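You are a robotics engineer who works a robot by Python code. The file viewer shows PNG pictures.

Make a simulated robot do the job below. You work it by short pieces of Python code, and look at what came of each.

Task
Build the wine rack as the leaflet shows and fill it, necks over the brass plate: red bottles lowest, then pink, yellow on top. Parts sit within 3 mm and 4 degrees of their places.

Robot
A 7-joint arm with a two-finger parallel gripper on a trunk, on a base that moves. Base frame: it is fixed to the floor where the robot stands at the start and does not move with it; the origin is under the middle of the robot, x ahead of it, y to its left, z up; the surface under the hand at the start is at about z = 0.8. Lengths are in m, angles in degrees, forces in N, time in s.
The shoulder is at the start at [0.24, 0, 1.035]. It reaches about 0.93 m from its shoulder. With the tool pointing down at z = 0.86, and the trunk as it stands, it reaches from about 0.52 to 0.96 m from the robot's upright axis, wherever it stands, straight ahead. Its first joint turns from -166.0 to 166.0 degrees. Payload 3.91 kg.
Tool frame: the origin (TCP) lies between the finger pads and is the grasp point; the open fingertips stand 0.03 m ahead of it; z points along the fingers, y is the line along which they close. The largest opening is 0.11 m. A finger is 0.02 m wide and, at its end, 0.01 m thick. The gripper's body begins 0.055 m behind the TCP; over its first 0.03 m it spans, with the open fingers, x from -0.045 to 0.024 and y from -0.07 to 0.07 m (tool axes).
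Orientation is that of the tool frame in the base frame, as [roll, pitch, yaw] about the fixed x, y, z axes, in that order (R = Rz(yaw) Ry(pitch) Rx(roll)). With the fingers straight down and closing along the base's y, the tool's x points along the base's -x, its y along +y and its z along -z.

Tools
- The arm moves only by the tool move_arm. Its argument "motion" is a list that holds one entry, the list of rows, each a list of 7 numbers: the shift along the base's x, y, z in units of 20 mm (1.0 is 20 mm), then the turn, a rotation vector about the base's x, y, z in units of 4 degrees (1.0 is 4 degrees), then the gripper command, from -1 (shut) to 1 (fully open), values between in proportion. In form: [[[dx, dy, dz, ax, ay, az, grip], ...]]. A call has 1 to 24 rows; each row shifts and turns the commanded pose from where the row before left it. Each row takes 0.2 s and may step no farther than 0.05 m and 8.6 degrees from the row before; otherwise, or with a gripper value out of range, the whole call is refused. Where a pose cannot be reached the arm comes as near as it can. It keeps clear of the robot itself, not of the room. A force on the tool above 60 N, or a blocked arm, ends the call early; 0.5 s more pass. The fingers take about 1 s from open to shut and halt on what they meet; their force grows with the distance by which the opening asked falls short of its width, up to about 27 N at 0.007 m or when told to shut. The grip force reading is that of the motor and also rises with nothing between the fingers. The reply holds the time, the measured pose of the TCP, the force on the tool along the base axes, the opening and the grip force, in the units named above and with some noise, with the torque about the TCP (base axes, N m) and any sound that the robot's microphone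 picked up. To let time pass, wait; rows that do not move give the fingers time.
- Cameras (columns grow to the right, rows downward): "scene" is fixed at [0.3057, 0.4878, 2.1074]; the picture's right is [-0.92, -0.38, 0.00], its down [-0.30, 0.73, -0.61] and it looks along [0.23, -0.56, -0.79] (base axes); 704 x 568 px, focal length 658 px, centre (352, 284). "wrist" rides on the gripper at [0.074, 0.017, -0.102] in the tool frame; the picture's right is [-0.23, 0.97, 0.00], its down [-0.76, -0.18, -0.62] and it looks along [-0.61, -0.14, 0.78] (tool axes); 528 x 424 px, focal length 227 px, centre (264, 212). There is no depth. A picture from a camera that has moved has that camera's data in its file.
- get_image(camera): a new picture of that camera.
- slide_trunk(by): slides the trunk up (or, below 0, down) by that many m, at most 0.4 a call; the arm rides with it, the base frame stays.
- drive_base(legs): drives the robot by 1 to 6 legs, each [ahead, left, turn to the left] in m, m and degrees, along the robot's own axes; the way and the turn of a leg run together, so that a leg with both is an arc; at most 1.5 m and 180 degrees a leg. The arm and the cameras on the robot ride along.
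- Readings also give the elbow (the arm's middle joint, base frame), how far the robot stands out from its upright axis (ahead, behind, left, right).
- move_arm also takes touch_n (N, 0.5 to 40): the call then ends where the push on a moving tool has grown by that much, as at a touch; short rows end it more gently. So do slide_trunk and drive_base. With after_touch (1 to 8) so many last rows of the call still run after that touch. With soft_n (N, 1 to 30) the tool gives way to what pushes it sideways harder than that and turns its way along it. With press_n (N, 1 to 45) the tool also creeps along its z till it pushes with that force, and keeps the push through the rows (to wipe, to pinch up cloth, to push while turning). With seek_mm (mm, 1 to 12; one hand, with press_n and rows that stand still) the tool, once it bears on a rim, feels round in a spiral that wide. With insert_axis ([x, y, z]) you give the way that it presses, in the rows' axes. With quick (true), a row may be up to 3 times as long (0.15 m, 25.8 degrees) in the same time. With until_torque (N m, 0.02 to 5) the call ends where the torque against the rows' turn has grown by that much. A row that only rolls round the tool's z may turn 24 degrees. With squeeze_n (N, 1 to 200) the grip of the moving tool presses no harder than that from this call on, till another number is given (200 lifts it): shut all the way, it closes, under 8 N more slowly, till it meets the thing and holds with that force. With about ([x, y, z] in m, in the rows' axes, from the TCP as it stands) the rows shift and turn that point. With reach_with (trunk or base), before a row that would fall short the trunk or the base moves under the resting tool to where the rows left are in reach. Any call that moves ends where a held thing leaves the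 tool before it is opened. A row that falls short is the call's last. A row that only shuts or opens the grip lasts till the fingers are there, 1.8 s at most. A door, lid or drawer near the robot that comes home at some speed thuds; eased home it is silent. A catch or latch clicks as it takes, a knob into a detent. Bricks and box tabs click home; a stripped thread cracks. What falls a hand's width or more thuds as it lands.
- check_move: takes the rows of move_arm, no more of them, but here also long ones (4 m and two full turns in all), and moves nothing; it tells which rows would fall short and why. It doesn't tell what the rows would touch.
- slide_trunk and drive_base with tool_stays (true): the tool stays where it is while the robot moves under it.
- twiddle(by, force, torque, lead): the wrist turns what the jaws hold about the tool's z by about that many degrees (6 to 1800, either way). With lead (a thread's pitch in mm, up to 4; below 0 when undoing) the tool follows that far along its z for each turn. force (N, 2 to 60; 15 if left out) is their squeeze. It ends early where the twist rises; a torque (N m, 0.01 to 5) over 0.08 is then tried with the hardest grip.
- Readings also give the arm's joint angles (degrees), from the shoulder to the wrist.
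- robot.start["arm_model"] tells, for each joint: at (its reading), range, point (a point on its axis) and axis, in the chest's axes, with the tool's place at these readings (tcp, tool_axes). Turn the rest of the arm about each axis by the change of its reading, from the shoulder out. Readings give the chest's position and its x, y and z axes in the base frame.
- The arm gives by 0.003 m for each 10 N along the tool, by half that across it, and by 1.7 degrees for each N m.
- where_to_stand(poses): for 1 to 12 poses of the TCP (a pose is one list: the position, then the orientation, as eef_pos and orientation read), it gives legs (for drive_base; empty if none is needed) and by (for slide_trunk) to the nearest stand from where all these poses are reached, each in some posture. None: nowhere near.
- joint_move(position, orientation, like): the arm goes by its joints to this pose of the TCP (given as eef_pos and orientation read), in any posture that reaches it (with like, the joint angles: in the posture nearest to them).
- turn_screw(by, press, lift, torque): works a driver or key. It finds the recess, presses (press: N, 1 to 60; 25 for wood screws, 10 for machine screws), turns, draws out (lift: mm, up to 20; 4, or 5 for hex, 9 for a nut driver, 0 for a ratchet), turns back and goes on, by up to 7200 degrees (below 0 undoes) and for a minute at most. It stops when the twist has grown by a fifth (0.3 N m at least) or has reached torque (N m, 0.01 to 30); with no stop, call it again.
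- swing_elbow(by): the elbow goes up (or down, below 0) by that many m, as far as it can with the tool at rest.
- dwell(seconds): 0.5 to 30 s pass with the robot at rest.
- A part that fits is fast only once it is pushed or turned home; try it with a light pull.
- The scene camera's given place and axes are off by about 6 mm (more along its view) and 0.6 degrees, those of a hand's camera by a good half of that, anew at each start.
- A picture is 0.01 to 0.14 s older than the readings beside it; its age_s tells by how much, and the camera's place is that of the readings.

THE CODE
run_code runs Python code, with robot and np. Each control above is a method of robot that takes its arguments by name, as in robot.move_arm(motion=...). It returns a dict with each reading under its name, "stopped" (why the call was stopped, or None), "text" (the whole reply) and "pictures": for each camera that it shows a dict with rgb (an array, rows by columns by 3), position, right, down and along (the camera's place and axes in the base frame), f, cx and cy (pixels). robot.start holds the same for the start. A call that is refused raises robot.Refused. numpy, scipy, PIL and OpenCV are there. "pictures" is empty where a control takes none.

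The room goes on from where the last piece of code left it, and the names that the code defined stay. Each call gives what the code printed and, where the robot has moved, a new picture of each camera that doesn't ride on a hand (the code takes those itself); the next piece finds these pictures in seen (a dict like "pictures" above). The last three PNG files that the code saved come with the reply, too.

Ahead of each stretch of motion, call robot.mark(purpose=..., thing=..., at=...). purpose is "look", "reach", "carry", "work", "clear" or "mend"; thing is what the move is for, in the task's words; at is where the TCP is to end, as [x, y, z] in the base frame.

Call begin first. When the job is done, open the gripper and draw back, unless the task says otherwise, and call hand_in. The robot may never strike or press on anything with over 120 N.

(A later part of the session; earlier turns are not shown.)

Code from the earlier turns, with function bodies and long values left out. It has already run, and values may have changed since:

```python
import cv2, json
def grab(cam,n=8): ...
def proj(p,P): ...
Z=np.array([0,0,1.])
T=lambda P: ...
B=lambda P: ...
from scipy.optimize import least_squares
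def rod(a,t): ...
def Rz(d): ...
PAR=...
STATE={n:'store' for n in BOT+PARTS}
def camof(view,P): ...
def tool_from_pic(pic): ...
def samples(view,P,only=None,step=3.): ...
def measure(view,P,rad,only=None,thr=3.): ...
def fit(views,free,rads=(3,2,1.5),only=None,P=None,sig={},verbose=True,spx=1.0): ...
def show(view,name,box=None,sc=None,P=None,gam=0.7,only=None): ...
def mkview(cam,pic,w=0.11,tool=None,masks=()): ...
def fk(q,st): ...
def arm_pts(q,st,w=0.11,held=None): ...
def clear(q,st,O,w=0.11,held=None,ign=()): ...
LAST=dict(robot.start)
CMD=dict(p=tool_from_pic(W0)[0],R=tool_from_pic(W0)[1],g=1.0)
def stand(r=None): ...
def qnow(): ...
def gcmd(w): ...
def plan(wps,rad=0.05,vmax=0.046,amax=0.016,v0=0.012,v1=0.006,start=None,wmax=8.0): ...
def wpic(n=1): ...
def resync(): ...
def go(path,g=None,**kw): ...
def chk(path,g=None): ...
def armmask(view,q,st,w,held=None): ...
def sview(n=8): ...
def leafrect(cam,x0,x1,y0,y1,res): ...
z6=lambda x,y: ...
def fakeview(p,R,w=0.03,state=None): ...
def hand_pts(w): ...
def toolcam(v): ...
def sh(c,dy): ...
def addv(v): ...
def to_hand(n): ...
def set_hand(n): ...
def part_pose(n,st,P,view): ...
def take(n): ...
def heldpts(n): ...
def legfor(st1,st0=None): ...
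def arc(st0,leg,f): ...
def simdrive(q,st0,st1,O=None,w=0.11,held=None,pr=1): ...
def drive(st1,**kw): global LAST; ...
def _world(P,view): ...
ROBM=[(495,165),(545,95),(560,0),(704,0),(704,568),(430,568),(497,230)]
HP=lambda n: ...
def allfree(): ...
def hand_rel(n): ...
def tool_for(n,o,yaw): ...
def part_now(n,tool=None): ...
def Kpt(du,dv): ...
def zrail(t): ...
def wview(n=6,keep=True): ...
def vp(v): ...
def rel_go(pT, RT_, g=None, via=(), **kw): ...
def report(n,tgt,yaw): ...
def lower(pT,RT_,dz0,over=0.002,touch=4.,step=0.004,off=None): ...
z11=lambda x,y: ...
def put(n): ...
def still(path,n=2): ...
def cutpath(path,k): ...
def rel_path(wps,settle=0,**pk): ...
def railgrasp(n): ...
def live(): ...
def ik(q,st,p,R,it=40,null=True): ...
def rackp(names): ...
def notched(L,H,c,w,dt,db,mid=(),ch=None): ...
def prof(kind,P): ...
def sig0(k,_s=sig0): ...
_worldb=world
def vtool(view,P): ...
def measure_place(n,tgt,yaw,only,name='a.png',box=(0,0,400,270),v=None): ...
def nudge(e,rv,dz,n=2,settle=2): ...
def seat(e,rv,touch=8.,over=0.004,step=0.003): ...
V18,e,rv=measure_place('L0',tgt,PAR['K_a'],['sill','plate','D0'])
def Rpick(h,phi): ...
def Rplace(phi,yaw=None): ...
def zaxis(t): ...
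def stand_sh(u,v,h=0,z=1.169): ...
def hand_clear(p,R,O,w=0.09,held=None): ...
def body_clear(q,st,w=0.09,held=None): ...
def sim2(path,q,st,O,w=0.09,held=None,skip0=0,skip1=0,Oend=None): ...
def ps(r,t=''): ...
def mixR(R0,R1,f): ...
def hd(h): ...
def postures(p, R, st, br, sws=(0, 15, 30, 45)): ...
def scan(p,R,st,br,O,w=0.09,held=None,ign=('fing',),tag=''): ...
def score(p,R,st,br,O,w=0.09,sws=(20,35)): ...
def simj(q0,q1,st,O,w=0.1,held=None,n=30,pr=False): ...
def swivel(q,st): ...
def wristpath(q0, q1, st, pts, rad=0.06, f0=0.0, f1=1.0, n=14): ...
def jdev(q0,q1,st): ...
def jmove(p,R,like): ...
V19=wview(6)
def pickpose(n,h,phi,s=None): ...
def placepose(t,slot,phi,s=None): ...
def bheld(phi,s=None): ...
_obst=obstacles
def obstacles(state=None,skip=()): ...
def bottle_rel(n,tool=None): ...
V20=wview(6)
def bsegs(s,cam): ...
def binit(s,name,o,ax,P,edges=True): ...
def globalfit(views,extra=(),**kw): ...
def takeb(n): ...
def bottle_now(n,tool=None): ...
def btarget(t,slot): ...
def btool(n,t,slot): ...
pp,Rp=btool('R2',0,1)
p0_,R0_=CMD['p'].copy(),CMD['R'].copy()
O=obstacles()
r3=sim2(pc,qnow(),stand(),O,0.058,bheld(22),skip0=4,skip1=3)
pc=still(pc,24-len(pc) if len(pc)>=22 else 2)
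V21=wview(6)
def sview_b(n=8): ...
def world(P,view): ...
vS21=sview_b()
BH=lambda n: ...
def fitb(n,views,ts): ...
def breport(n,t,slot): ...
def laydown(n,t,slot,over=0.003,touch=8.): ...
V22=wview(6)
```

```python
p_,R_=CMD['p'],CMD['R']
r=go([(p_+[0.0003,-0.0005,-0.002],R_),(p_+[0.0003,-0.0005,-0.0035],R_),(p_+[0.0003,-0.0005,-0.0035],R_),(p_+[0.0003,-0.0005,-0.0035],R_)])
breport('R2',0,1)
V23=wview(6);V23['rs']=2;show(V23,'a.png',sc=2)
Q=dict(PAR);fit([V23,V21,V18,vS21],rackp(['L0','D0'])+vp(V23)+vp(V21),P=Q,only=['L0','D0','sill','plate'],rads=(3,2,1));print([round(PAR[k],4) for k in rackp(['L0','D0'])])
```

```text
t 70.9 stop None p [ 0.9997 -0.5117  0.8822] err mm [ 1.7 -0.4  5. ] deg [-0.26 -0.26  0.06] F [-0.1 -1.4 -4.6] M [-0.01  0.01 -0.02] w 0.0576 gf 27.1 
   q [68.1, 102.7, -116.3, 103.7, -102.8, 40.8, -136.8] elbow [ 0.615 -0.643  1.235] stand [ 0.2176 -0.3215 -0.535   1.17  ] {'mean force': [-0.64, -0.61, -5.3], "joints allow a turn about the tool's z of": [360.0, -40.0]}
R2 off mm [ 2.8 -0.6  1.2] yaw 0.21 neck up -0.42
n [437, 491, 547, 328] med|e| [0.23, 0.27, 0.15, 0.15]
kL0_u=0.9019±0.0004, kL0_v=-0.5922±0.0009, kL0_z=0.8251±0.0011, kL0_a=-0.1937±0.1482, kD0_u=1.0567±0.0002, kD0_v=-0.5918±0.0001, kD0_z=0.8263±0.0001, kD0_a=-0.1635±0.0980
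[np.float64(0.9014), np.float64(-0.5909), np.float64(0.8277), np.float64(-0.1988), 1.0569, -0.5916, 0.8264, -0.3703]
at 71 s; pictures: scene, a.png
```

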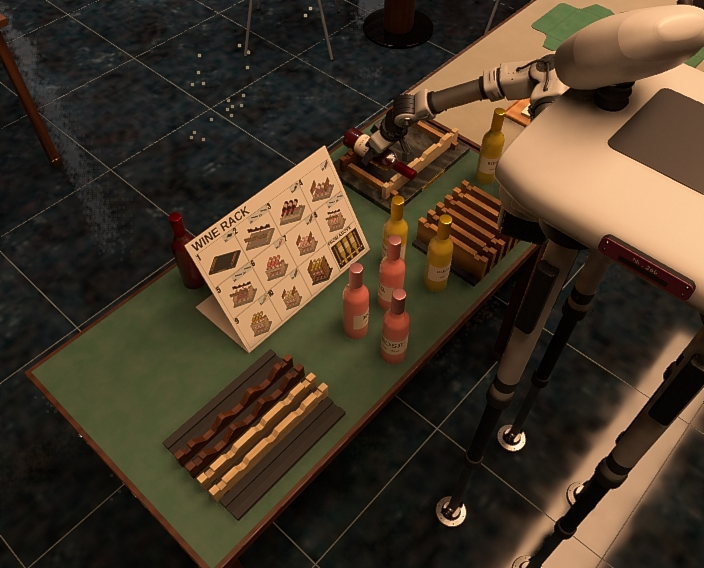

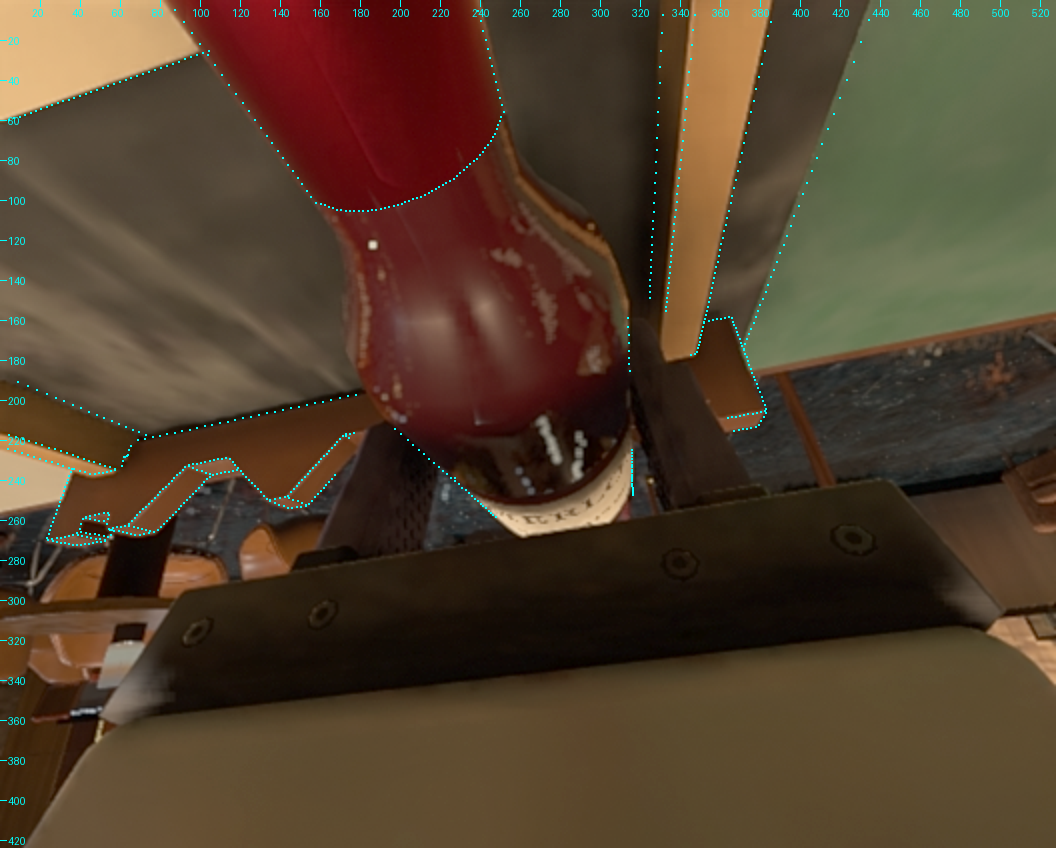

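```python
PAR.update({k:Q[k] for k in rackp(['L0','D0'])});PAR['kL0_z']=0.826
p_,R_=CMD['p'],CMD['R']
r=go(still([(p_+[-0.002,0.0003,-0.0005],R_),(p_+[-0.002,0.0003,-0.004],R_)],2))
breport('R2',0,1)
V24=wview(6);V24['rs']=2
Q=dict(PAR);fit([V24],vp(V24),P=Q,only=['L0','D0','sill','plate'],rads=(3,2,1),verbose=False,sig={k:(0.002 if int(k[-1])<3 else 0.05) for k in vp(V24)});print(np.array([Q[k] for k in vp(V24)])*1e3)
```

```text
t 71.8 stop None p [ 0.9979 -0.5113  0.8824] err mm [ 1.9 -0.3  9.3] deg [-0.24 -0.57  0.1 ] F [ 4.  -2.6  2.8] M [-0.01  0.1   0.05] w 0.0576 gf 26.9 
   q [68.3, 102.7, -116.4, 104.0, -103.2, 40.7, -136.6] elbow [ 0.616 -0.642  1.233] stand [ 0.2173 -0.3216 -0.5296  1.1701] {'mean force': [2.32, -3.51, 2.9], "joints allow a turn about the tool's z of": [360.0, -40.0]}
R2 off mm [ 1.  -0.2  1.4] yaw 0.25 neck up -0.72
[  0.8563   0.3496  -0.719   27.8141  15.6883 -15.0954]
at 72 s; pictures: scene
```

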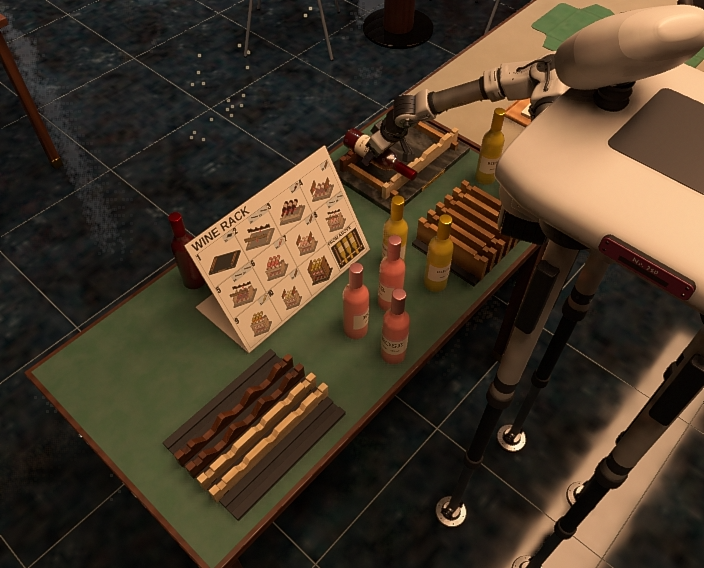

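```python
def putb(n):
    c,ax=bottle_now(n);k='k'+n;PAR.update({k+'_u':c[0],k+'_v':c[1],k+'_z':c[2],k+'_a':float(np.degrees(-ax[1])),k+'_t':0.});STATE[n]='rack'
putb('R2');SG=0.084
def relpose(p,R,st_from,st_to):
    Ra,Rb=Rz(st_from[2]),Rz(st_to[2]);oa=np.array([st_from[0],st_from[1],0]);ob=np.array([st_to[0],st_to[1],0])
    return Rb@Ra.T@(p-oa)+ob,Rb@Ra.T@R
stc=stand();cur=(CMD['p'].copy(),CMD['R'].copy());O=obstacles();O3=obstacles(skip=['R3'])
for (su,sv,h) in ((0.42,0.33,-85),(0.41,0.36,-85),(0.42,0.36,-90)):
    stC=stand_sh(su,sv,0);pg,Rg=pickpose('R3',h,22);pre=pg-Rg[:,2]*0.085
    hi=np.array([1.04,0.22,1.14]);qh=postures(hi,Rg,stC,-1,(30,))[0][1];print(su,sv,h,'high',qh.round(0),clear(qh,stC,O));simdrive(qh,stc,stC,O,0.09)
    pd=plan([(pre+[0,0.015,0.06],Rg),(pre,Rg)],start=(hi,Rg));r1=sim2(pd,qh,stC,O);ps(r1,'  down')
    r2=sim2(plan([(pg,Rg)],start=(pre,Rg)),r1['q'],stC,O3);ps(r2,'  in');print(swivel(r2['q'],stC))
```

```text
0.42 0.33 -85 high [  28.  112. -112.   76.   61. -116.  -61.] (0.079, 'fing', 'leaf')
drive [-0.04   0.651  0.53 ] worst (0.044, 'fore', 'rib', np.float64(0.62)) max u 0.217 tcp [1.04   0.2201 1.14  ]
  down {'q': [20.0, 95.0, -132.0, 59.0, 60.0, -97.0, -51.0], 'worst': (0.038, 'fing', 'leaf', 2), 'self': (0.116, 'upper', 'self', 0), 'err': np.float64(0.0), 'dq': 5, 'n': 9, 'lim': 2}
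  in {'q': [25.0, 89.0, -132.0, 52.0, 55.0, -89.0, -55.0], 'worst': (0.038, 'fing', 'rib', 4), 'self': (0.145, 'upper', 'self', 0), 'err': np.float64(0.0), 'dq': 2, 'n': 5, 'lim': 14}
39.14170772975591
0.41 0.36 -85 high [  29.  111. -112.   74.   59. -113.  -63.] (0.079, 'fing', 'leaf')
drive [-0.05   0.681  0.53 ] worst (0.043, 'fore', 'rib', np.float64(0.67)) max u 0.217 tcp [1.04   0.2201 1.14  ]
  down {'q': [22.0, 93.0, -130.0, 55.0, 57.0, -95.0, -55.0], 'worst': (0.038, 'fing', 'leaf', 2), 'self': (0.116, 'upper', 'self', 0), 'err': np.float64(0.0), 'dq': 4, 'n': 9, 'lim': 5}
  in {'q': [25.0, 88.0, -132.0, 46.0, 54.0, -86.0, -59.0], 'worst': (0.038, 'fing', 'rib', 4), 'self': (0.147, 'upper', 'self', 0), 'err': np.float64(0.0), 'dq': 3, 'n': 5, 'lim': 15}
39.14620167772158
0.42 0.36 -90 high [  28.  111. -113.   72.   61. -116.  -61.] (0.083, 'fing', 'leaf')
drive [-0.04   0.681  0.53 ] worst (0.047, 'fore', 'rib', np.float64(0.08)) max u 0.217 tcp [1.04   0.2201 1.14  ]
  down {'q': [19.0, 92.0, -132.0, 49.0, 61.0, -96.0, -55.0], 'worst': (0.042, 'fing', 'leaf', 2), 'self': (0.117, 'upper', 'self', 0), 'err': np.float64(0.0), 'dq': 6, 'n': 9, 'lim': 2}
  in {'q': [23.0, 87.0, -132.0, 42.0, 56.0, -89.0, -59.0], 'worst': (0.039, 'fing', 'rib', 4), 'self': (0.149, 'upper', 'self', 0), 'err': np.float64(0.0), 'dq': 2, 'n': 5, 'lim': 14}
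39.342897589635996
at 72 s; pictures: none, as the robot has not moved
```

```python
stC=stand_sh(0.42,0.34,0);pg,Rg=pickpose('R3',-85,22);pre=pg-Rg[:,2]*0.085
hi=np.array([1.06,0.22,1.14]);Rh_=Rpick(-55,22);qh=postures(hi,Rh_,stC,-1,(25,))[0][1];print(qh.round(0));simdrive(qh,stc,stC,O,0.09)
pd=plan([(pre+[0,0.02,0.07],mixR(Rh_,Rg,0.85)),(pre,Rg)],start=(hi,Rh_));r1=sim2(pd,qh,stC,O);ps(r1,'  down')
r2=sim2(plan([(pg,Rg)],start=(pre,Rg)),r1['q'],stC,O3);ps(r2,'  in');print(swivel(r2['q'],stC))
hiA,RhA=fk(qh,stc)[:2];print(hiA)
def blendR(q0,q1,g,end,st,sw):
    wj=q0[4:]+(q1[4:]-q0[4:])*g
    x=least_squares(lambda x:np.r_[fk(np.r_[x,wj],st)[0]-end,(swivel(np.r_[x,wj],st)-sw)*0.003],q0[:4]).x;return fk(np.r_[x,wj],st)[1]
for end in ([1.0,-0.51,0.99],[1.02,-0.50,1.04],[1.04,-0.49,1.08]):
  for g in(0.,0.1):
    Re=blendR(qnow(),qh,g,end,stc,30)
    pa=plan([(cur[0]+[-0.015,0,0.06],cur[1]),(np.array(end),Re)],start=cur,rad=0.03,v1=0.02);ra=sim2(pa,qnow(),stc,obstacles(skip=['R2']),0.068,skip0=4);ps(ra,f'{end} {g}')
    ps(simj(ra['q'],qh,stc,O),f'    dev {jdev(ra["q"],qh,stc)}')
```

```text
[  43.  112. -103.   96.   46.  -96.  -71.]
drive [-0.04   0.661  0.53 ] worst (0.027, 'wrist', 'rib', np.float64(0.21)) max u 0.217 tcp [1.0599 0.2201 1.14  ]
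  down {'q': [25.0, 89.0, -121.0, 59.0, 48.0, -101.0, -55.0], 'worst': (0.043, 'fing', 'R3', 7), 'self': (0.106, 'upper', 'self', 0), 'err': np.float64(0.0), 'dq': 8, 'n': 9, 'lim': 11}
  in {'q': [28.0, 86.0, -124.0, 51.0, 46.0, -92.0, -58.0], 'worst': (0.038, 'fing', 'rib', 4), 'self': (0.148, 'upper', 'self', 0), 'err': np.float64(0.0), 'dq': 3, 'n': 5, 'lim': 15}
29.43615171969016
[ 1.0961 -0.4496  1.1411]
[1.0, -0.51, 0.99] 0.0 {'q': [74.0, 110.0, -106.0, 111.0, -105.0, 44.0, -138.0], 'worst': (0.066, 'palm', 'L0', 0), 'self': (0.064, 'upper', 'self', 4), 'err': np.float64(0.0), 'dq': 3, 'n': 6, 'lim': 14}
    dev 0.139 {'q': [43.0, 112.0, -103.0, 96.0, 46.0, -96.0, -71.0], 'worst': (0.035, 'wrist', 'rib', np.float64(1.0)), 'self': (0.064, 'upper', 'self', np.float64(0.0)), 'len': np.float64(0.558), 'straight': np.float64(0.189), 'zmin': np.float64(0.99)}
[1.0, -0.51, 0.99] 0.1 {'q': [79.0, 105.0, -104.0, 110.0, -93.0, 35.0, -130.0], 'worst': (0.066, 'palm', 'L0', 0), 'self': (0.063, 'upper', 'self', 6), 'err': np.float64(0.0), 'dq': 4, 'n': 7, 'lim': 16}
    dev 0.106 {'q': [43.0, 112.0, -103.0, 96.0, 46.0, -96.0, -71.0], 'worst': (0.035, 'wrist', 'rib', np.float64(1.0)), 'self': (0.063, 'upper', 'self', np.float64(0.0)), 'len': np.float64(0.47), 'straight': np.float64(0.189), 'zmin': np.float64(0.99)}
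[1.02, -0.5, 1.04] 0.0 {'q': [74.0, 110.0, -100.0, 111.0, -106.0, 47.0, -139.0], 'worst': (0.066, 'palm', 'L0', 0), 'self': (0.062, 'upper', 'self', 5), 'err': np.float64(0.0), 'dq': 4, 'n': 7, 'lim': 13}
    dev 0.161 {'q': [43.0, 112.0, -103.0, 96.0, 46.0, -96.0, -71.0], 'worst': (0.035, 'wrist', 'rib', np.float64(1.0)), 'self': (0.063, 'upper', 'self', np.float64(0.0)), 'len': np.float64(0.558), 'straight': np.float64(0.136), 'zmin': np.float64(1.04)}
[1.02, -0.5, 1.04] 0.1 {'q': [79.0, 108.0, -100.0, 109.0, -93.0, 35.0, -130.0], 'worst': (0.067, 'palm', 'L0', 0), 'self': (0.059, 'upper', 'self', 6), 'err': np.float64(0.0), 'dq': 4, 'n': 7, 'lim': 15}
    dev 0.128 {'q': [43.0, 112.0, -103.0, 96.0, 46.0, -96.0, -71.0], 'worst': (0.035, 'wrist', 'rib', np.float64(1.0)), 'self': (0.059, 'upper', 'self', np.float64(0.0)), 'len': np.float64(0.468), 'straight': np.float64(0.136), 'zmin': np.float64(1.04)}
[1.04, -0.49, 1.08] 0.0 {'q': [73.0, 110.0, -95.0, 109.0, -107.0, 49.0, -140.0], 'worst': (0.066, 'palm', 'L0', 0), 'self': (0.063, 'upper', 'self', 4), 'err': np.float64(0.0), 'dq': 4, 'n': 8, 'lim': 13}
    dev 0.182 {'q': [43.0, 112.0, -103.0, 96.0, 46.0, -96.0, -71.0], 'worst': (0.035, 'wrist', 'rib', np.float64(1.0)), 'self': (0.064, 'upper', 'self', np.float64(0.0)), 'len': np.float64(0.562), 'straight': np.float64(0.092), 'zmin': np.float64(1.08)}
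[1.04, -0.49, 1.08] 0.1 {'q': [77.0, 109.0, -96.0, 108.0, -94.0, 36.0, -130.0], 'worst': (0.066, 'palm', 'L0', 0), 'self': (0.06, 'upper', 'self', 6), 'err': np.float64(0.0), 'dq': 4, 'n': 8, 'lim': 15}
    dev 0.15 {'q': [43.0, 112.0, -103.0, 96.0, 46.0, -96.0, -71.0], 'worst': (0.035, 'wrist', 'rib', np.float64(1.0)), 'self': (0.06, 'upper', 'self', np.float64(0.0)), 'len': np.float64(0.472), 'straight': np.float64(0.092), 'zmin': np.float64(1.08)}
at 72 s; pictures: none, as the robot has not moved
```

```python
def obstacles(state=None,skip=()):
    O=_obst(state,skip);a=np.arctan2(1.004-0.945,0.202)
    nrm=np.array([np.cos(a),0,np.sin(a)]);fr=np.array([-0.865,0,0.5])
    def rib(X):
        d=np.maximum.reduce([(X-[1.004,0,0.805])@nrm,(X-[0.829,0,0.802])@fr,X[:,2]-1.01]);l=np.minimum(abs(X[:,1]+0.2026),abs(X[:,1]-0.055))-0.002
        return np.where((d>0)&(l>0),np.hypot(d,l),np.maximum(d,l))
    O['rib']=rib;return O
O=obstacles();O3=obstacles(skip=['R3'])
end=[1.0,-0.51,0.99];Re=blendR(qnow(),qh,0.12,end,stc,30)
pa=plan([(cur[0]+[-0.01,0,0.065],cur[1]),(np.array(end),Re)],start=cur,rad=0.03,v1=0.02)
path=[cur]+pa;g=[gcmd(0.068)]*5+[gcmd(0.09)]*(len(path)-5)
assert 'every row' in chk(path,g)
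robot.mark(purpose='clear',thing='red bottle',at=B(end).tolist())
r=go(path,g)
V25=wview(6);V25['rs']=2;show(V25,'a.png',sc=2)
rj=simj(qnow(),qh,stand(),O);ps(rj);assert rj['worst'][0]>0.04
robot.mark(purpose='reach',thing='red bottle',at=B(pg).tolist())
r=jmove(hiA,RhA,qh);print('pred',qh.round(0))
simdrive(qnow(),stand(),stC,O,0.09)
vS25=sview();vS25['masks'].append(ROBM);show(vS25,'b.png',(320,80,480,220))
```

```text
check: every row is in reach
t 74.9 stop None p [ 0.9995 -0.5106  0.9961] err mm [-0.5 -0.6  6.1] deg [-0.29 -0.33  0.01] F [-0.3 -0.5 -0.3] M [-0.07 -0.04  0.05] w 0.0899 gf 0.1 
   q [80.9, 104.2, -103.1, 109.8, -91.4, 33.3, -128.9] elbow [ 0.546 -0.665  1.251] stand [ 0.2172 -0.3214 -0.5296  1.17  ] {"joints allow a turn about the tool's z of": [300.0, -40.0]}
 {'q': [43.0, 112.0, -103.0, 96.0, 46.0, -96.0, -71.0], 'worst': (0.052, 'fing', 'R2', np.float64(0.03)), 'self': (0.063, 'upper', 'self', np.float64(0.0)), 'len': np.float64(0.452), 'straight': np.float64(0.185), 'zmin': np.float64(0.996)}
t 78.6 stop None p [ 1.0952 -0.4497  1.1414] err mm [-0.9 -0.1  0.3] deg [ 0.15 -0.01 -0.14] F [ 0.  -0.6  0.6] M [-0.02  0.    0.  ] w 0.0899 gf 0.1 
   q [43.1, 110.1, -101.4, 95.8, 44.3, -97.5, -73.0] elbow [ 0.726 -0.535  1.284] stand [ 0.2175 -0.3212 -0.5296  1.1699] {}
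pred [  43.  112. -103.   96.   46.  -96.  -71.]
drive [-0.041  0.661  0.53 ] worst (0.055, 'palm', 'leaf', np.float64(0.38)) max u 0.217 tcp [1.0598 0.2199 1.1407]
at 79 s; pictures: scene, a.png, b.png
```

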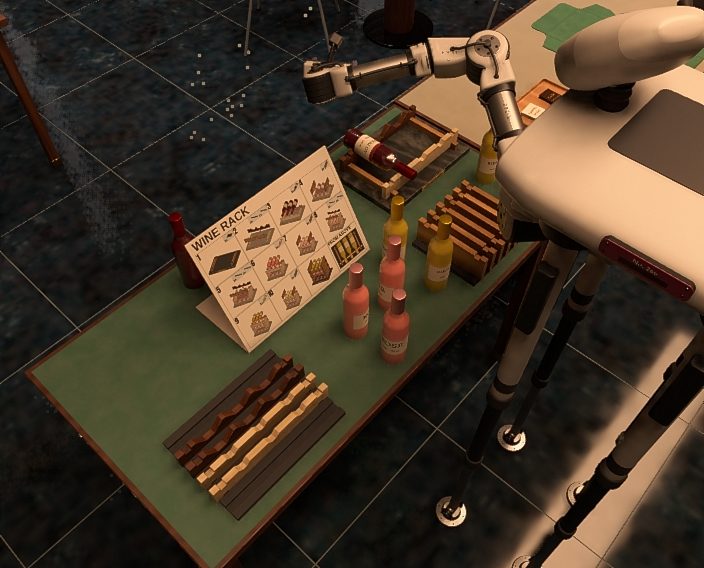

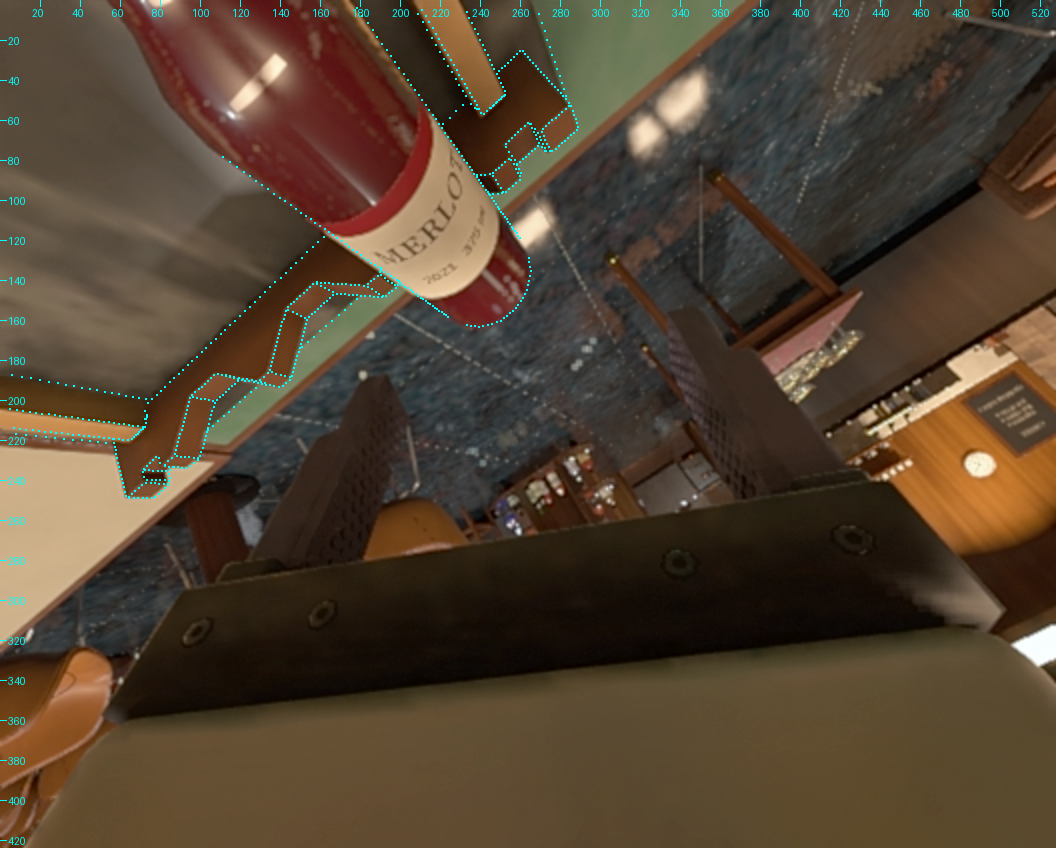

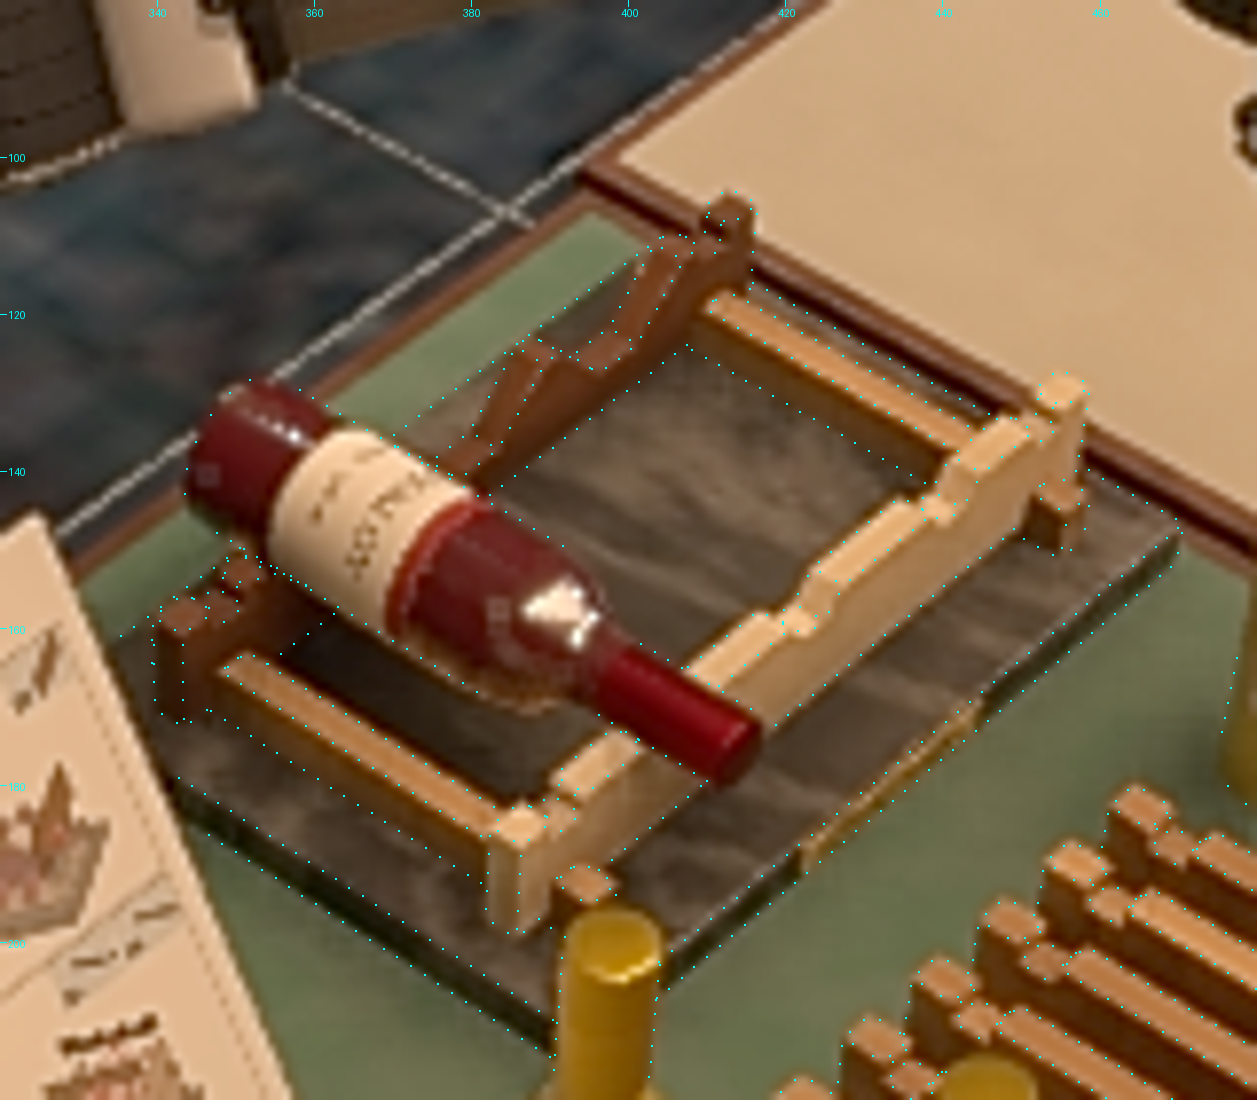

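```python
def rackb(names): return ['k'+n+s for n in names for s in('_u','_v','_z','_a','_t')]
I,F,q_,t_,nm=samples(vS25,PAR,['R2']);print(len(I),q_[:,0].min(),q_[:,0].max())
Q=dict(PAR);fit([vS25,V25],rackb(['R2'])+vp(V25),P=Q,only=['R2','D0','sill','plate'],rads=(1.5,1,0.8));print(btarget(0,1))
r=drive(stC)
pd=plan([(pre+[0,0.02,0.07],mixR(CMD['R'],Rg,0.85)),(pre,Rg)]);r1=sim2(pd,qnow(),stand(),O);ps(r1,'  down')
assert 'every row' in chk(pd) and r1['worst'][0]>0.03
r=go(still(pd,1))
V26=wview(6);V26['rs']=2.5;fit([V26],['R3_u','R3_v'],only=['R3'],rads=(3,2,1));show(V26,'a.png',sc=2)
```

```text
44 343.6075818994127 415.09318375349034
n [352, 566] med|e| [0.17, 0.29]
kR2_u=0.9805±0.0016, kR2_v=-0.5109±0.0002, kR2_z=0.8764±0.0007, kR2_a=-0.0134±0.2373, kR2_t=-0.4063±0.6006
[ 0.9791 -0.5111  0.8755]
t 84.5 stop None p [1.0575 0.2316 1.1412] err mm [0. 0. 0.] deg [0. 0. 0.] F [-0.3  0.6  0.4] M [-0.02 -0.02 -0.03] w 0.0899 gf 0.1 
   q [43.2, 110.2, -101.4, 96.0, 44.1, -97.4, -73.0] elbow [0.689 0.141 1.286] stand [0.177  0.3454 0.3946 1.1696] {}
  down {'q': [26.0, 88.0, -119.0, 58.0, 46.0, -101.0, -57.0], 'worst': (0.043, 'fing', 'R3', 7), 'self': (0.107, 'upper', 'self', 0), 'err': np.float64(0.0), 'dq': 8, 'n': 9, 'lim': 11}
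check: every row is in reach
t 87.3 stop None p [1.0744 0.1634 0.9218] err mm [ 0.4 -1.1  3. ] deg [-0.05  0.11 -0.13] F [-0.   0.6 -0.8] M [0.02 0.02 0.01] w 0.0899 gf 0.1 
   q [27.2, 85.3, -112.8, 57.5, 39.1, -103.3, -59.8] elbow [0.754 0.214 1.124] stand [0.1779 0.3453 0.3946 1.1697] {"joints allow a turn about the tool's z of": [260.0, -120.0]}
n [117] med|e| [0.37]
R3_u=1.0811±0.0002, R3_v=0.0836±0.0005
at 87 s; pictures: scene, a.png
```

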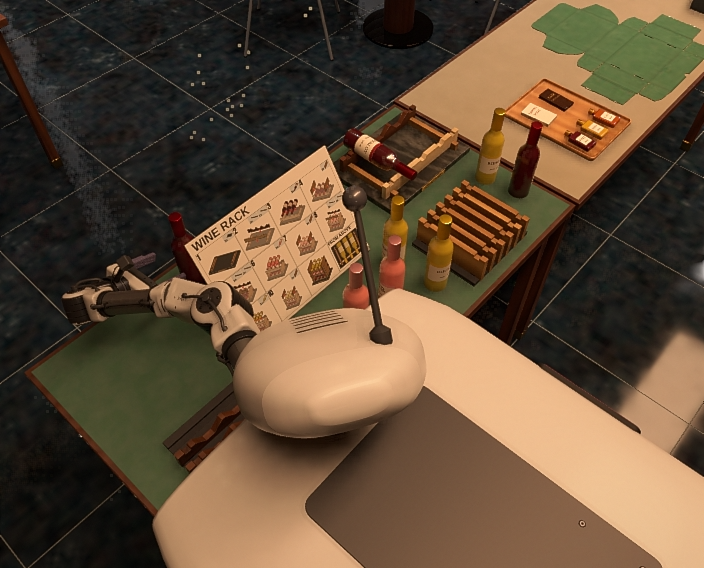

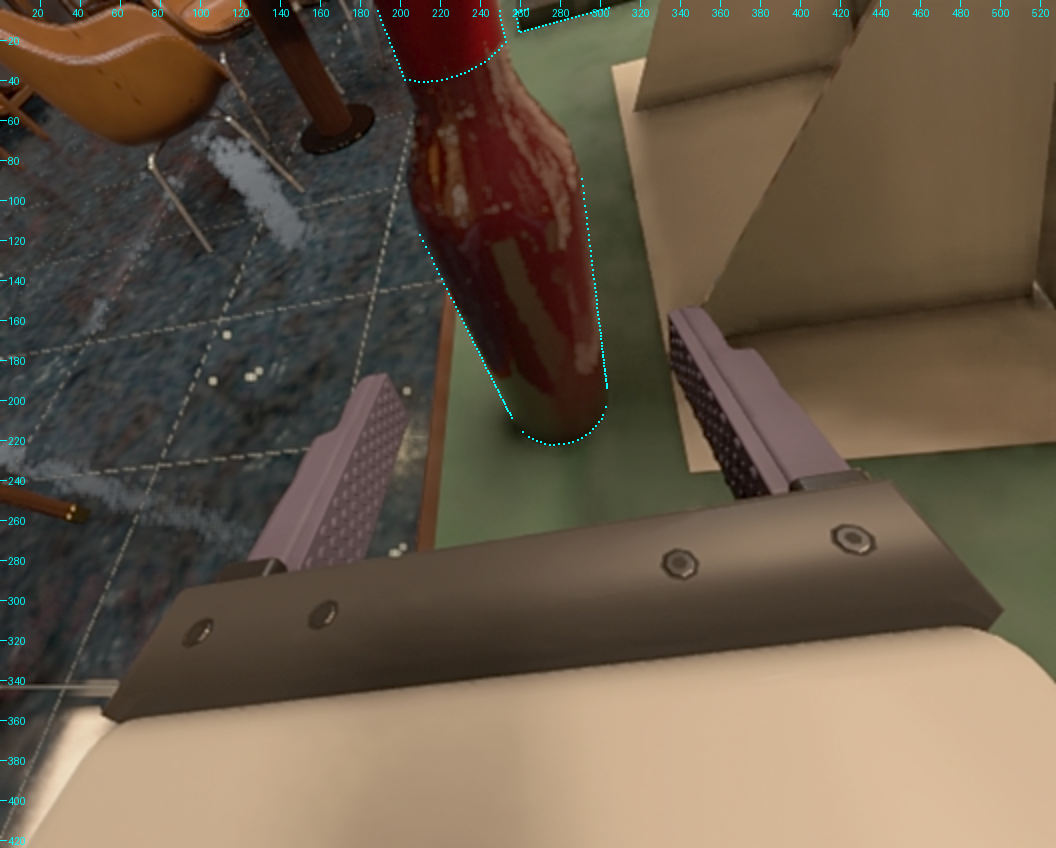

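```python
PAR.update({k:Q[k] for k in rackb(['R2'])})
stc=stand();pg,Rg=pickpose('R3',-85,22)
pin=plan([(pg,Rg)],vmax=0.03,v1=0.004);r2=sim2(pin,qnow(),stc,O3);ps(r2,'in')
stA2=stand_sh(0.43,-0.38,0);Hb=bheld(22)
for slot in(-1,0):
  pp,Rp=placepose(0,slot,22)
  for f in(0.3,0.5):
    top=np.array([1.03,0.17,1.21]);Rt=mixR(Rg,Rp,f)
    pl=plan([(pg+[0,0,0.03],Rg),(pg+[0,0.07,0.14],mixR(Rg,Rp,0.05)),(top,Rt)],start=(pg,Rg),rad=[0.02,0.08],v0=0.006,wmax=8.4,v1=0.015)
    r3=sim2(pl,r2['q'],stc,O3,0.058,Hb,skip0=4);ps(r3,f'{slot} {f} lift');simdrive(r3['q'],stc,stA2,O3,0.058,Hb)
    s1=fk(r3['q'],stA2)[:2]
    pc=plan([(pp+[0,0,0.11],Rp),(pp+[0,0,0.03],Rp)],start=s1,rad=0.06,wmax=8.4);r4=sim2(pc,r3['q'],stA2,O3,0.058,Hb,skip1=3);ps(r4,'   carry')
    r5=sim2(plan([(pp,Rp)],start=pc[-1]),r4['q'],stA2,O3,0.066,skip1=9);ps(r5,'   down');print(swivel(r5['q'],stA2))
```

```text
in {'q': [30.0, 82.0, -116.0, 50.0, 37.0, -93.0, -62.0], 'worst': (0.043, 'fing', 'rib', 4), 'self': (0.15, 'upper', 'self', 0), 'err': np.float64(0.0), 'dq': 3, 'n': 5, 'lim': 13}
-1 0.3 lift {'q': [35.0, 118.0, -104.0, 64.0, 79.0, -111.0, -45.0], 'worst': (0.045, 'fing', 'leaf', 5), 'self': (0.102, 'upper', 'self', 10), 'err': np.float64(0.0), 'dq': 7, 'n': 11, 'lim': 4}
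drive [ 0.01  -0.725 -0.395] worst (0.08, 'held', 'leaf', np.float64(0.08)) max u 0.19 tcp [ 1.0408 -0.5612  1.2093]
   carry {'q': [72.0, 84.0, -94.0, 83.0, 80.0, -64.0, 13.0], 'worst': (0.03, 'fore', 'Y3', 14), 'self': (0.093, 'upper', 'self', 7), 'err': np.float64(0.0), 'dq': 7, 'n': 15, 'lim': 5}
   down {'q': [72.0, 82.0, -96.0, 82.0, 78.0, -62.0, 13.0], 'worst': (0.007, 'fore', 'Y3', 2), 'self': (0.098, 'upper', 'self', 0), 'err': np.float64(0.0), 'dq': 1, 'n': 3, 'lim': 40}
-0.8525618367485622
-1 0.5 lift {'q': [39.0, 117.0, -97.0, 60.0, 87.0, -108.0, -28.0], 'worst': (0.042, 'fing', 'leaf', 6), 'self': (0.1, 'upper', 'self', 12), 'err': np.float64(0.0), 'dq': 7, 'n': 13, 'lim': 5}
drive [ 0.01  -0.725 -0.395] worst (0.106, 'held', 'leaf', np.float64(0.08)) max u 0.19 tcp [ 1.0408 -0.5612  1.2093]
   carry {'q': [72.0, 84.0, -94.0, 83.0, 80.0, -64.0, 13.0], 'worst': (0.029, 'fore', 'Y3', 11), 'self': (0.092, 'upper', 'self', 5), 'err': np.float64(0.0), 'dq': 7, 'n': 12, 'lim': 8}
   down {'q': [72.0, 82.0, -95.0, 82.0, 78.0, -62.0, 13.0], 'worst': (0.006, 'fore', 'Y3', 2), 'self': (0.098, 'upper', 'self', 0), 'err': np.float64(0.0), 'dq': 1, 'n': 3, 'lim': 41}
-1.34141836845108
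0 0.3 lift {'q': [35.0, 118.0, -104.0, 64.0, 79.0, -111.0, -45.0], 'worst': (0.045, 'fing', 'leaf', 5), 'self': (0.102, 'upper', 'self', 10), 'err': np.float64(0.0), 'dq': 7, 'n': 11, 'lim': 4}
drive [ 0.01  -0.725 -0.395] worst (0.08, 'held', 'leaf', np.float64(0.08)) max u 0.19 tcp [ 1.0408 -0.5612  1.2093]
   carry {'q': [69.0, 86.0, -96.0, 92.0, 76.0, -64.0, 27.0], 'worst': (0.041, 'fing', 'R2', 11), 'self': (0.094, 'upper', 'self', 9), 'err': np.float64(0.0), 'dq': 7, 'n': 15, 'lim': 5}
   down {'q': [69.0, 84.0, -98.0, 91.0, 74.0, -62.0, 27.0], 'worst': (0.016, 'palm', 'R2', 2), 'self': (0.104, 'upper', 'self', 0), 'err': np.float64(0.0), 'dq': 1, 'n': 3, 'lim': 39}
1.4848730583642655
0 0.5 lift {'q': [39.0, 117.0, -97.0, 60.0, 87.0, -108.0, -28.0], 'worst': (0.042, 'fing', 'leaf', 6), 'self': (0.1, 'upper', 'self', 12), 'err': np.float64(0.0), 'dq': 7, 'n': 13, 'lim': 5}
drive [ 0.01  -0.725 -0.395] worst (0.106, 'held', 'leaf', np.float64(0.08)) max u 0.19 tcp [ 1.0408 -0.5612  1.2093]
   carry {'q': [69.0, 85.0, -96.0, 92.0, 76.0, -64.0, 27.0], 'worst': (0.042, 'fing', 'R2', 8), 'self': (0.094, 'upper', 'self', 5), 'err': np.float64(0.0), 'dq': 8, 'n': 12, 'lim': 8}
   down {'q': [69.0, 83.0, -98.0, 91.0, 73.0, -62.0, 27.0], 'worst': (0.016, 'palm', 'R2', 2), 'self': (0.104, 'upper', 'self', 0), 'err': np.float64(0.0), 'dq': 1, 'n': 3, 'lim': 39}
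0.6588194558775924
at 87 s; pictures: none, as the robot has not moved
```

```python
def approach(n,pg,Rg,off=None):
    p,R=tool_from_pic(wpic());dp=(CMD['p']-p) if off is None else off;dR=CMD['R']@R.T
    pin=still(plan([(pg+dp,dR@Rg)],vmax=0.03,v1=0.004),1)
    r=go(pin);b=bottle_rel(n);print('bottle in tool frame mm',(b*1e3).round(1));return b
robot.mark(purpose='reach',thing='red bottle',at=B(pg).tolist())
b=approach('R3',pg,Rg);assert abs(b[1])<0.005
r=go([(CMD['p'],CMD['R'])],-1.0);assert 0.055<r['gripper_width']<0.06
takeb('R3');pp,Rp=btool('R3',0,-1);p0_,R0_=CMD['p'].copy(),CMD['R'].copy()
pl=plan([(p0_+[0,0,0.03],R0_),(p0_+[0,0.07,0.14],mixR(R0_,Rp,0.05)),(np.array([1.03,0.15,1.19]),mixR(R0_,Rp,0.45))],rad=[0.02,0.08],v0=0.006,wmax=8.4,v1=0.012)
O=obstacles();r3=sim2(pl,qnow(),stand(),O,0.058,Hb,skip0=4);ps(r3,'lift');wo=simdrive(r3['q'],stand(),stA2,O,0.058,Hb)
assert 'every row' in chk(pl) and r3['worst'][0]>0.03 and wo[0]>0.04
robot.mark(purpose='carry',thing='red bottle',at=B(pp).tolist())
r=go(pl)
simdrive(qnow(),stand(),stA2,O,0.058,Hb)
V27=wview(4);V27['rs']=4;show(V27,'a.png',sc=2)
```

```text
t 88.6 stop None p [1.0798 0.0871 0.8862] err mm [-0.6 -1.3  2.2] deg [-0.17  0.15 -0.26] F [0.1 0.  0.2] M [-0.    0.01 -0.01] w 0.0899 gf 0.1 
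   q [30.0, 82.2, -115.6, 49.5, 37.1, -93.3, -62.1] elbow [0.74  0.199 1.107] stand [0.178  0.3455 0.3946 1.1697] {"joints allow a turn about the tool's z of": [260.0, -110.0]}
bottle in tool frame mm [ 0.6 -1.   3.6]
t 89.8 stop None p [1.0803 0.0869 0.8869] err mm [-0.1 -1.5  2.9] deg [-0.22  0.36 -0.25] F [ 0.3 -0.3 -0.6] M [-0.03  0.01 -0.01] w 0.0578 gf 27.5 
   q [29.8, 82.2, -115.6, 49.4, 37.1, -93.3, -62.3] elbow [0.741 0.201 1.109] stand [0.178  0.3454 0.3946 1.1697] {'mean force': [0.67, -0.03, 0.34], "joints allow a turn about the tool's z of": [260.0, -110.0]}
in hand s 0.0841 c [ 0.     -0.0005  0.0036] ax [ 0.9281  0.0047 -0.3722]
lift {'q': [40.0, 115.0, -99.0, 62.0, 84.0, -108.0, -33.0], 'worst': (0.039, 'fing', 'leaf', 6), 'self': (0.101, 'upper', 'self', 11), 'err': np.float64(0.0), 'dq': 7, 'n': 12, 'lim': 6}
drive [ 0.009 -0.725 -0.395] worst (0.086, 'held', 'leaf', np.float64(0.04)) max u 0.19 tcp [ 1.0406 -0.5812  1.1893]
check: every row is in reach
t 92.6 stop None p [1.0301 0.1472 1.1915] err mm [ 0.1 -2.8  1.5] deg [ 0.12 -0.    0.23] F [ 0.3 -0.4 -7.4] M [-0.02 -0.06  0.02] w 0.0578 gf 27.1 
   q [40.0, 108.2, -86.5, 60.9, 70.9, -114.7, -35.5] elbow [0.701 0.155 1.282] stand [0.1772 0.3442 0.3946 1.1665] {"joints allow a turn about the tool's z of": [200.0, -130.0]}
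drive [ 0.01  -0.724 -0.395] worst (0.089, 'held', 'leaf', np.float64(0.04)) max u 0.19 tcp [ 1.0423 -0.5823  1.1957]
at 93 s; pictures: scene, a.png
```

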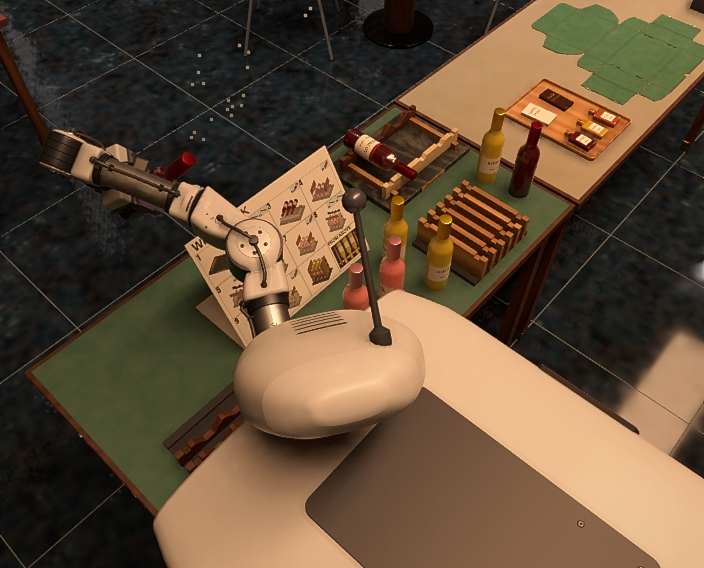

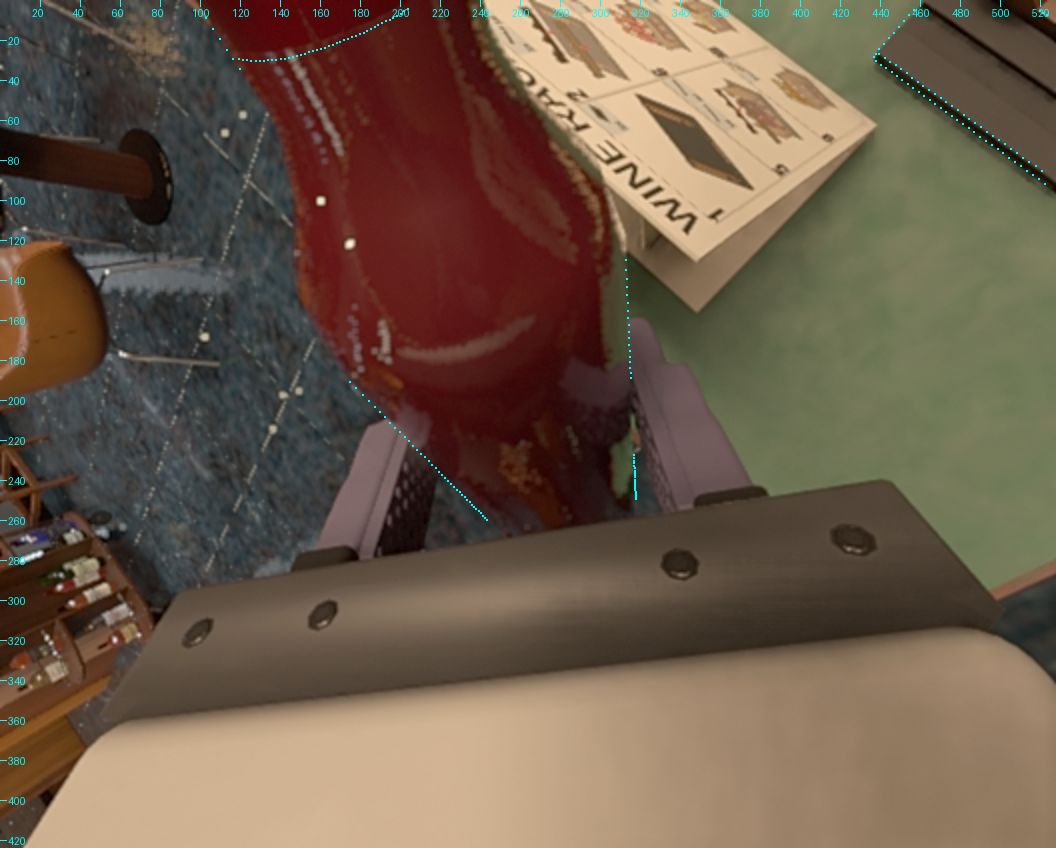

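```python
r=drive(stA2)
hov=pp+[0,0,0.06];q1=postures(hov,Rp,stand(),-1,(33,))[0][1]
rj=simj(qnow(),q1,stand(),O,0.058,Hb,pr=True);ps(rj,f'dev {jdev(qnow(),q1,stand())}')
r5=sim2(plan([(pp,Rp)],start=(hov,Rp)),q1,stand(),O,0.066,skip1=9);ps(r5,'   down')
assert rj['worst'][0]>0.03 and r5['worst'][0]>0.03
r=jmove(hov,Rp,q1)
r5=sim2(plan([(pp,Rp)],start=(hov,Rp)),qnow(),stand(),O,0.066,skip1=9);ps(r5,'   down')
V28=wview(6);V28['rs']=4;vS28=sview_b();fitb('R3',[V28,vS28],(19,21,23));breport('R3',0,-1);show(V28,'a.png',sc=2)
```

```text
t 98.6 stop None p [ 1.0466 -0.5884  1.1917] err mm [0. 0. 0.] deg [0. 0. 0.] F [-0.4 -0.4 -6.7] M [ 0.07 -0.04  0.02] w 0.0578 gf 27.2 
   q [40.0, 108.2, -86.6, 60.7, 70.8, -114.7, -35.7] elbow [ 0.718 -0.577  1.282] stand [ 0.1916 -0.3896  0.2913  1.1663] {}
[[ 1.045 -0.589  1.193]
 [ 1.054 -0.601  1.167]
 [ 1.06  -0.611  1.14 ]
 [ 1.063 -0.62   1.112]
 [ 1.062 -0.629  1.084]
 [ 1.059 -0.637  1.056]
 [ 1.053 -0.644  1.028]
 [ 1.044 -0.651  1.002]
 [ 1.033 -0.658  0.977]
 [ 1.02  -0.666  0.953]]
dev 0.033 {'q': [67.0, 109.0, -118.0, 85.0, 108.0, -44.0, 13.0], 'worst': (0.036, 'held', 'D0', np.float64(1.0)), 'self': (0.077, 'upper', 'self', np.float64(1.0)), 'len': np.float64(0.28), 'straight': np.float64(0.269), 'zmin': np.float64(0.939)}
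   down {'q': [65.0, 104.0, -122.0, 83.0, 104.0, -39.0, 14.0], 'worst': (0.059, 'fore', 'Y3', 3), 'self': (0.079, 'upper', 'self', 0), 'err': np.float64(0.0), 'dq': 2, 'n': 4, 'lim': 16}
t 101.0 stop None p [ 1.0088 -0.671   0.9351] err mm [-1.1  0.4 -3.8] deg [-0.28  0.28 -0.2 ] F [ 0.3 -0.4 -6.4] M [ 0.04 -0.01 -0.02] w 0.0578 gf 26.9 
   q [68.3, 105.3, -113.5, 85.4, 102.5, -47.6, 14.3] elbow [ 0.593 -0.701  1.247] stand [ 0.1917 -0.3891  0.2913  1.1661] {}
   down {'q': [67.0, 100.0, -117.0, 83.0, 99.0, -43.0, 15.0], 'worst': (0.052, 'fore', 'Y3', 3), 'self': (0.082, 'upper', 'self', 0), 'err': np.float64(0.0), 'dq': 2, 'n': 4, 'lim': 20}
19 73 [0.0853, -0.0004, 0.0045, 22.0754, 0.1235]
21 84 [0.0832, -0.0003, 0.0044, 22.1993, 0.1891]
23 67 [0.0838, -0.0003, 0.0044, 23.1196, 0.1164]
R3 off mm [-1.7  0.2 55.8] yaw -0.37 neck up 0.62
at 101 s; pictures: scene, a.png
```

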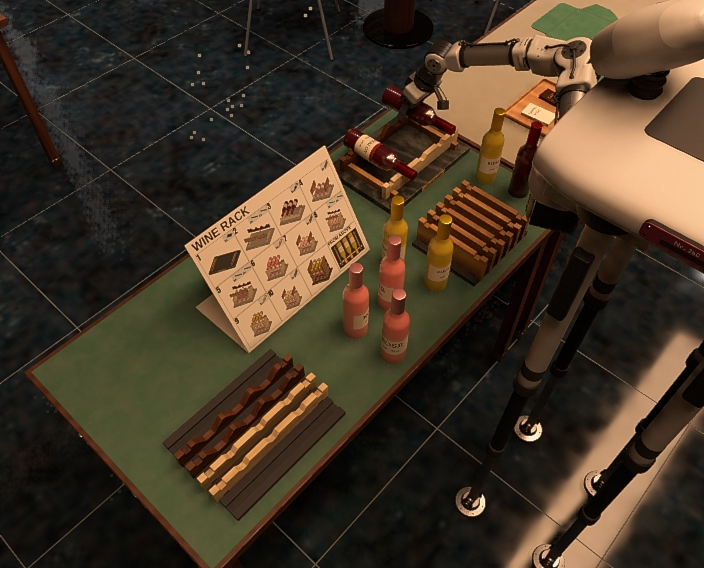

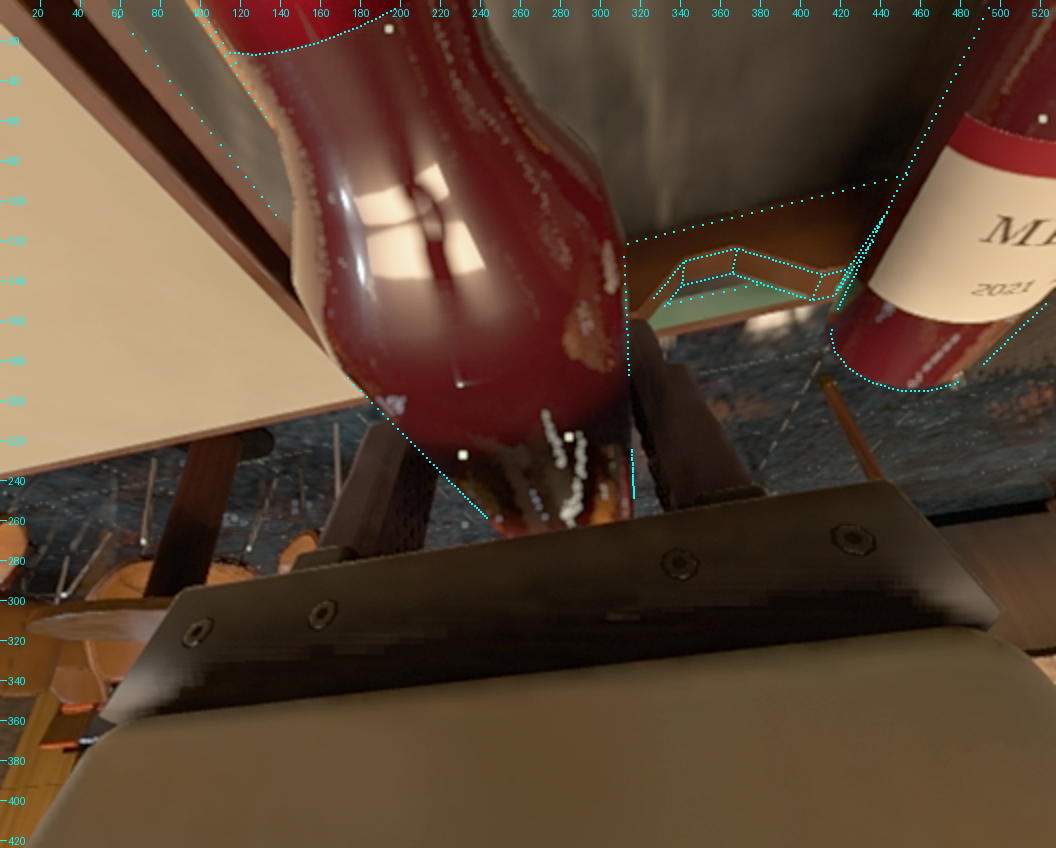

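```python
import types
names=[k for k,v in list(globals().items()) if isinstance(v,types.FunctionType)]
v=wview(6);s=sview_b(6)
show(v,'a.png',gam=0.7);show(s,'b.png',gam=0.8)
breport('R3',0,-1);print(tool_from_pic(wpic()),CMD['p'],qnow(),stand(),T(LAST['contact_force']))
```

```text
R3 off mm [-1.7  0.2 55.8] yaw -0.37 neck up 0.62
(array([ 1.0088, -0.671 ,  0.9351]), array([[-0.9299,  0.0092,  0.3677],
       [ 0.0067,  0.9999, -0.008 ],
       [-0.3678, -0.005 , -0.9299]])) [ 1.0099 -0.6714  0.9388] [  68.3  105.3 -113.5   85.4  102.5  -47.6   14.3] (np.float64(0.19166431330611017), np.float64(-0.3890766951523516), np.float64(0.2913451538485245), np.float64(1.1661)) [ 0.2612 -0.4379 -6.4   ]
at 101 s; pictures: a.png, b.png
```

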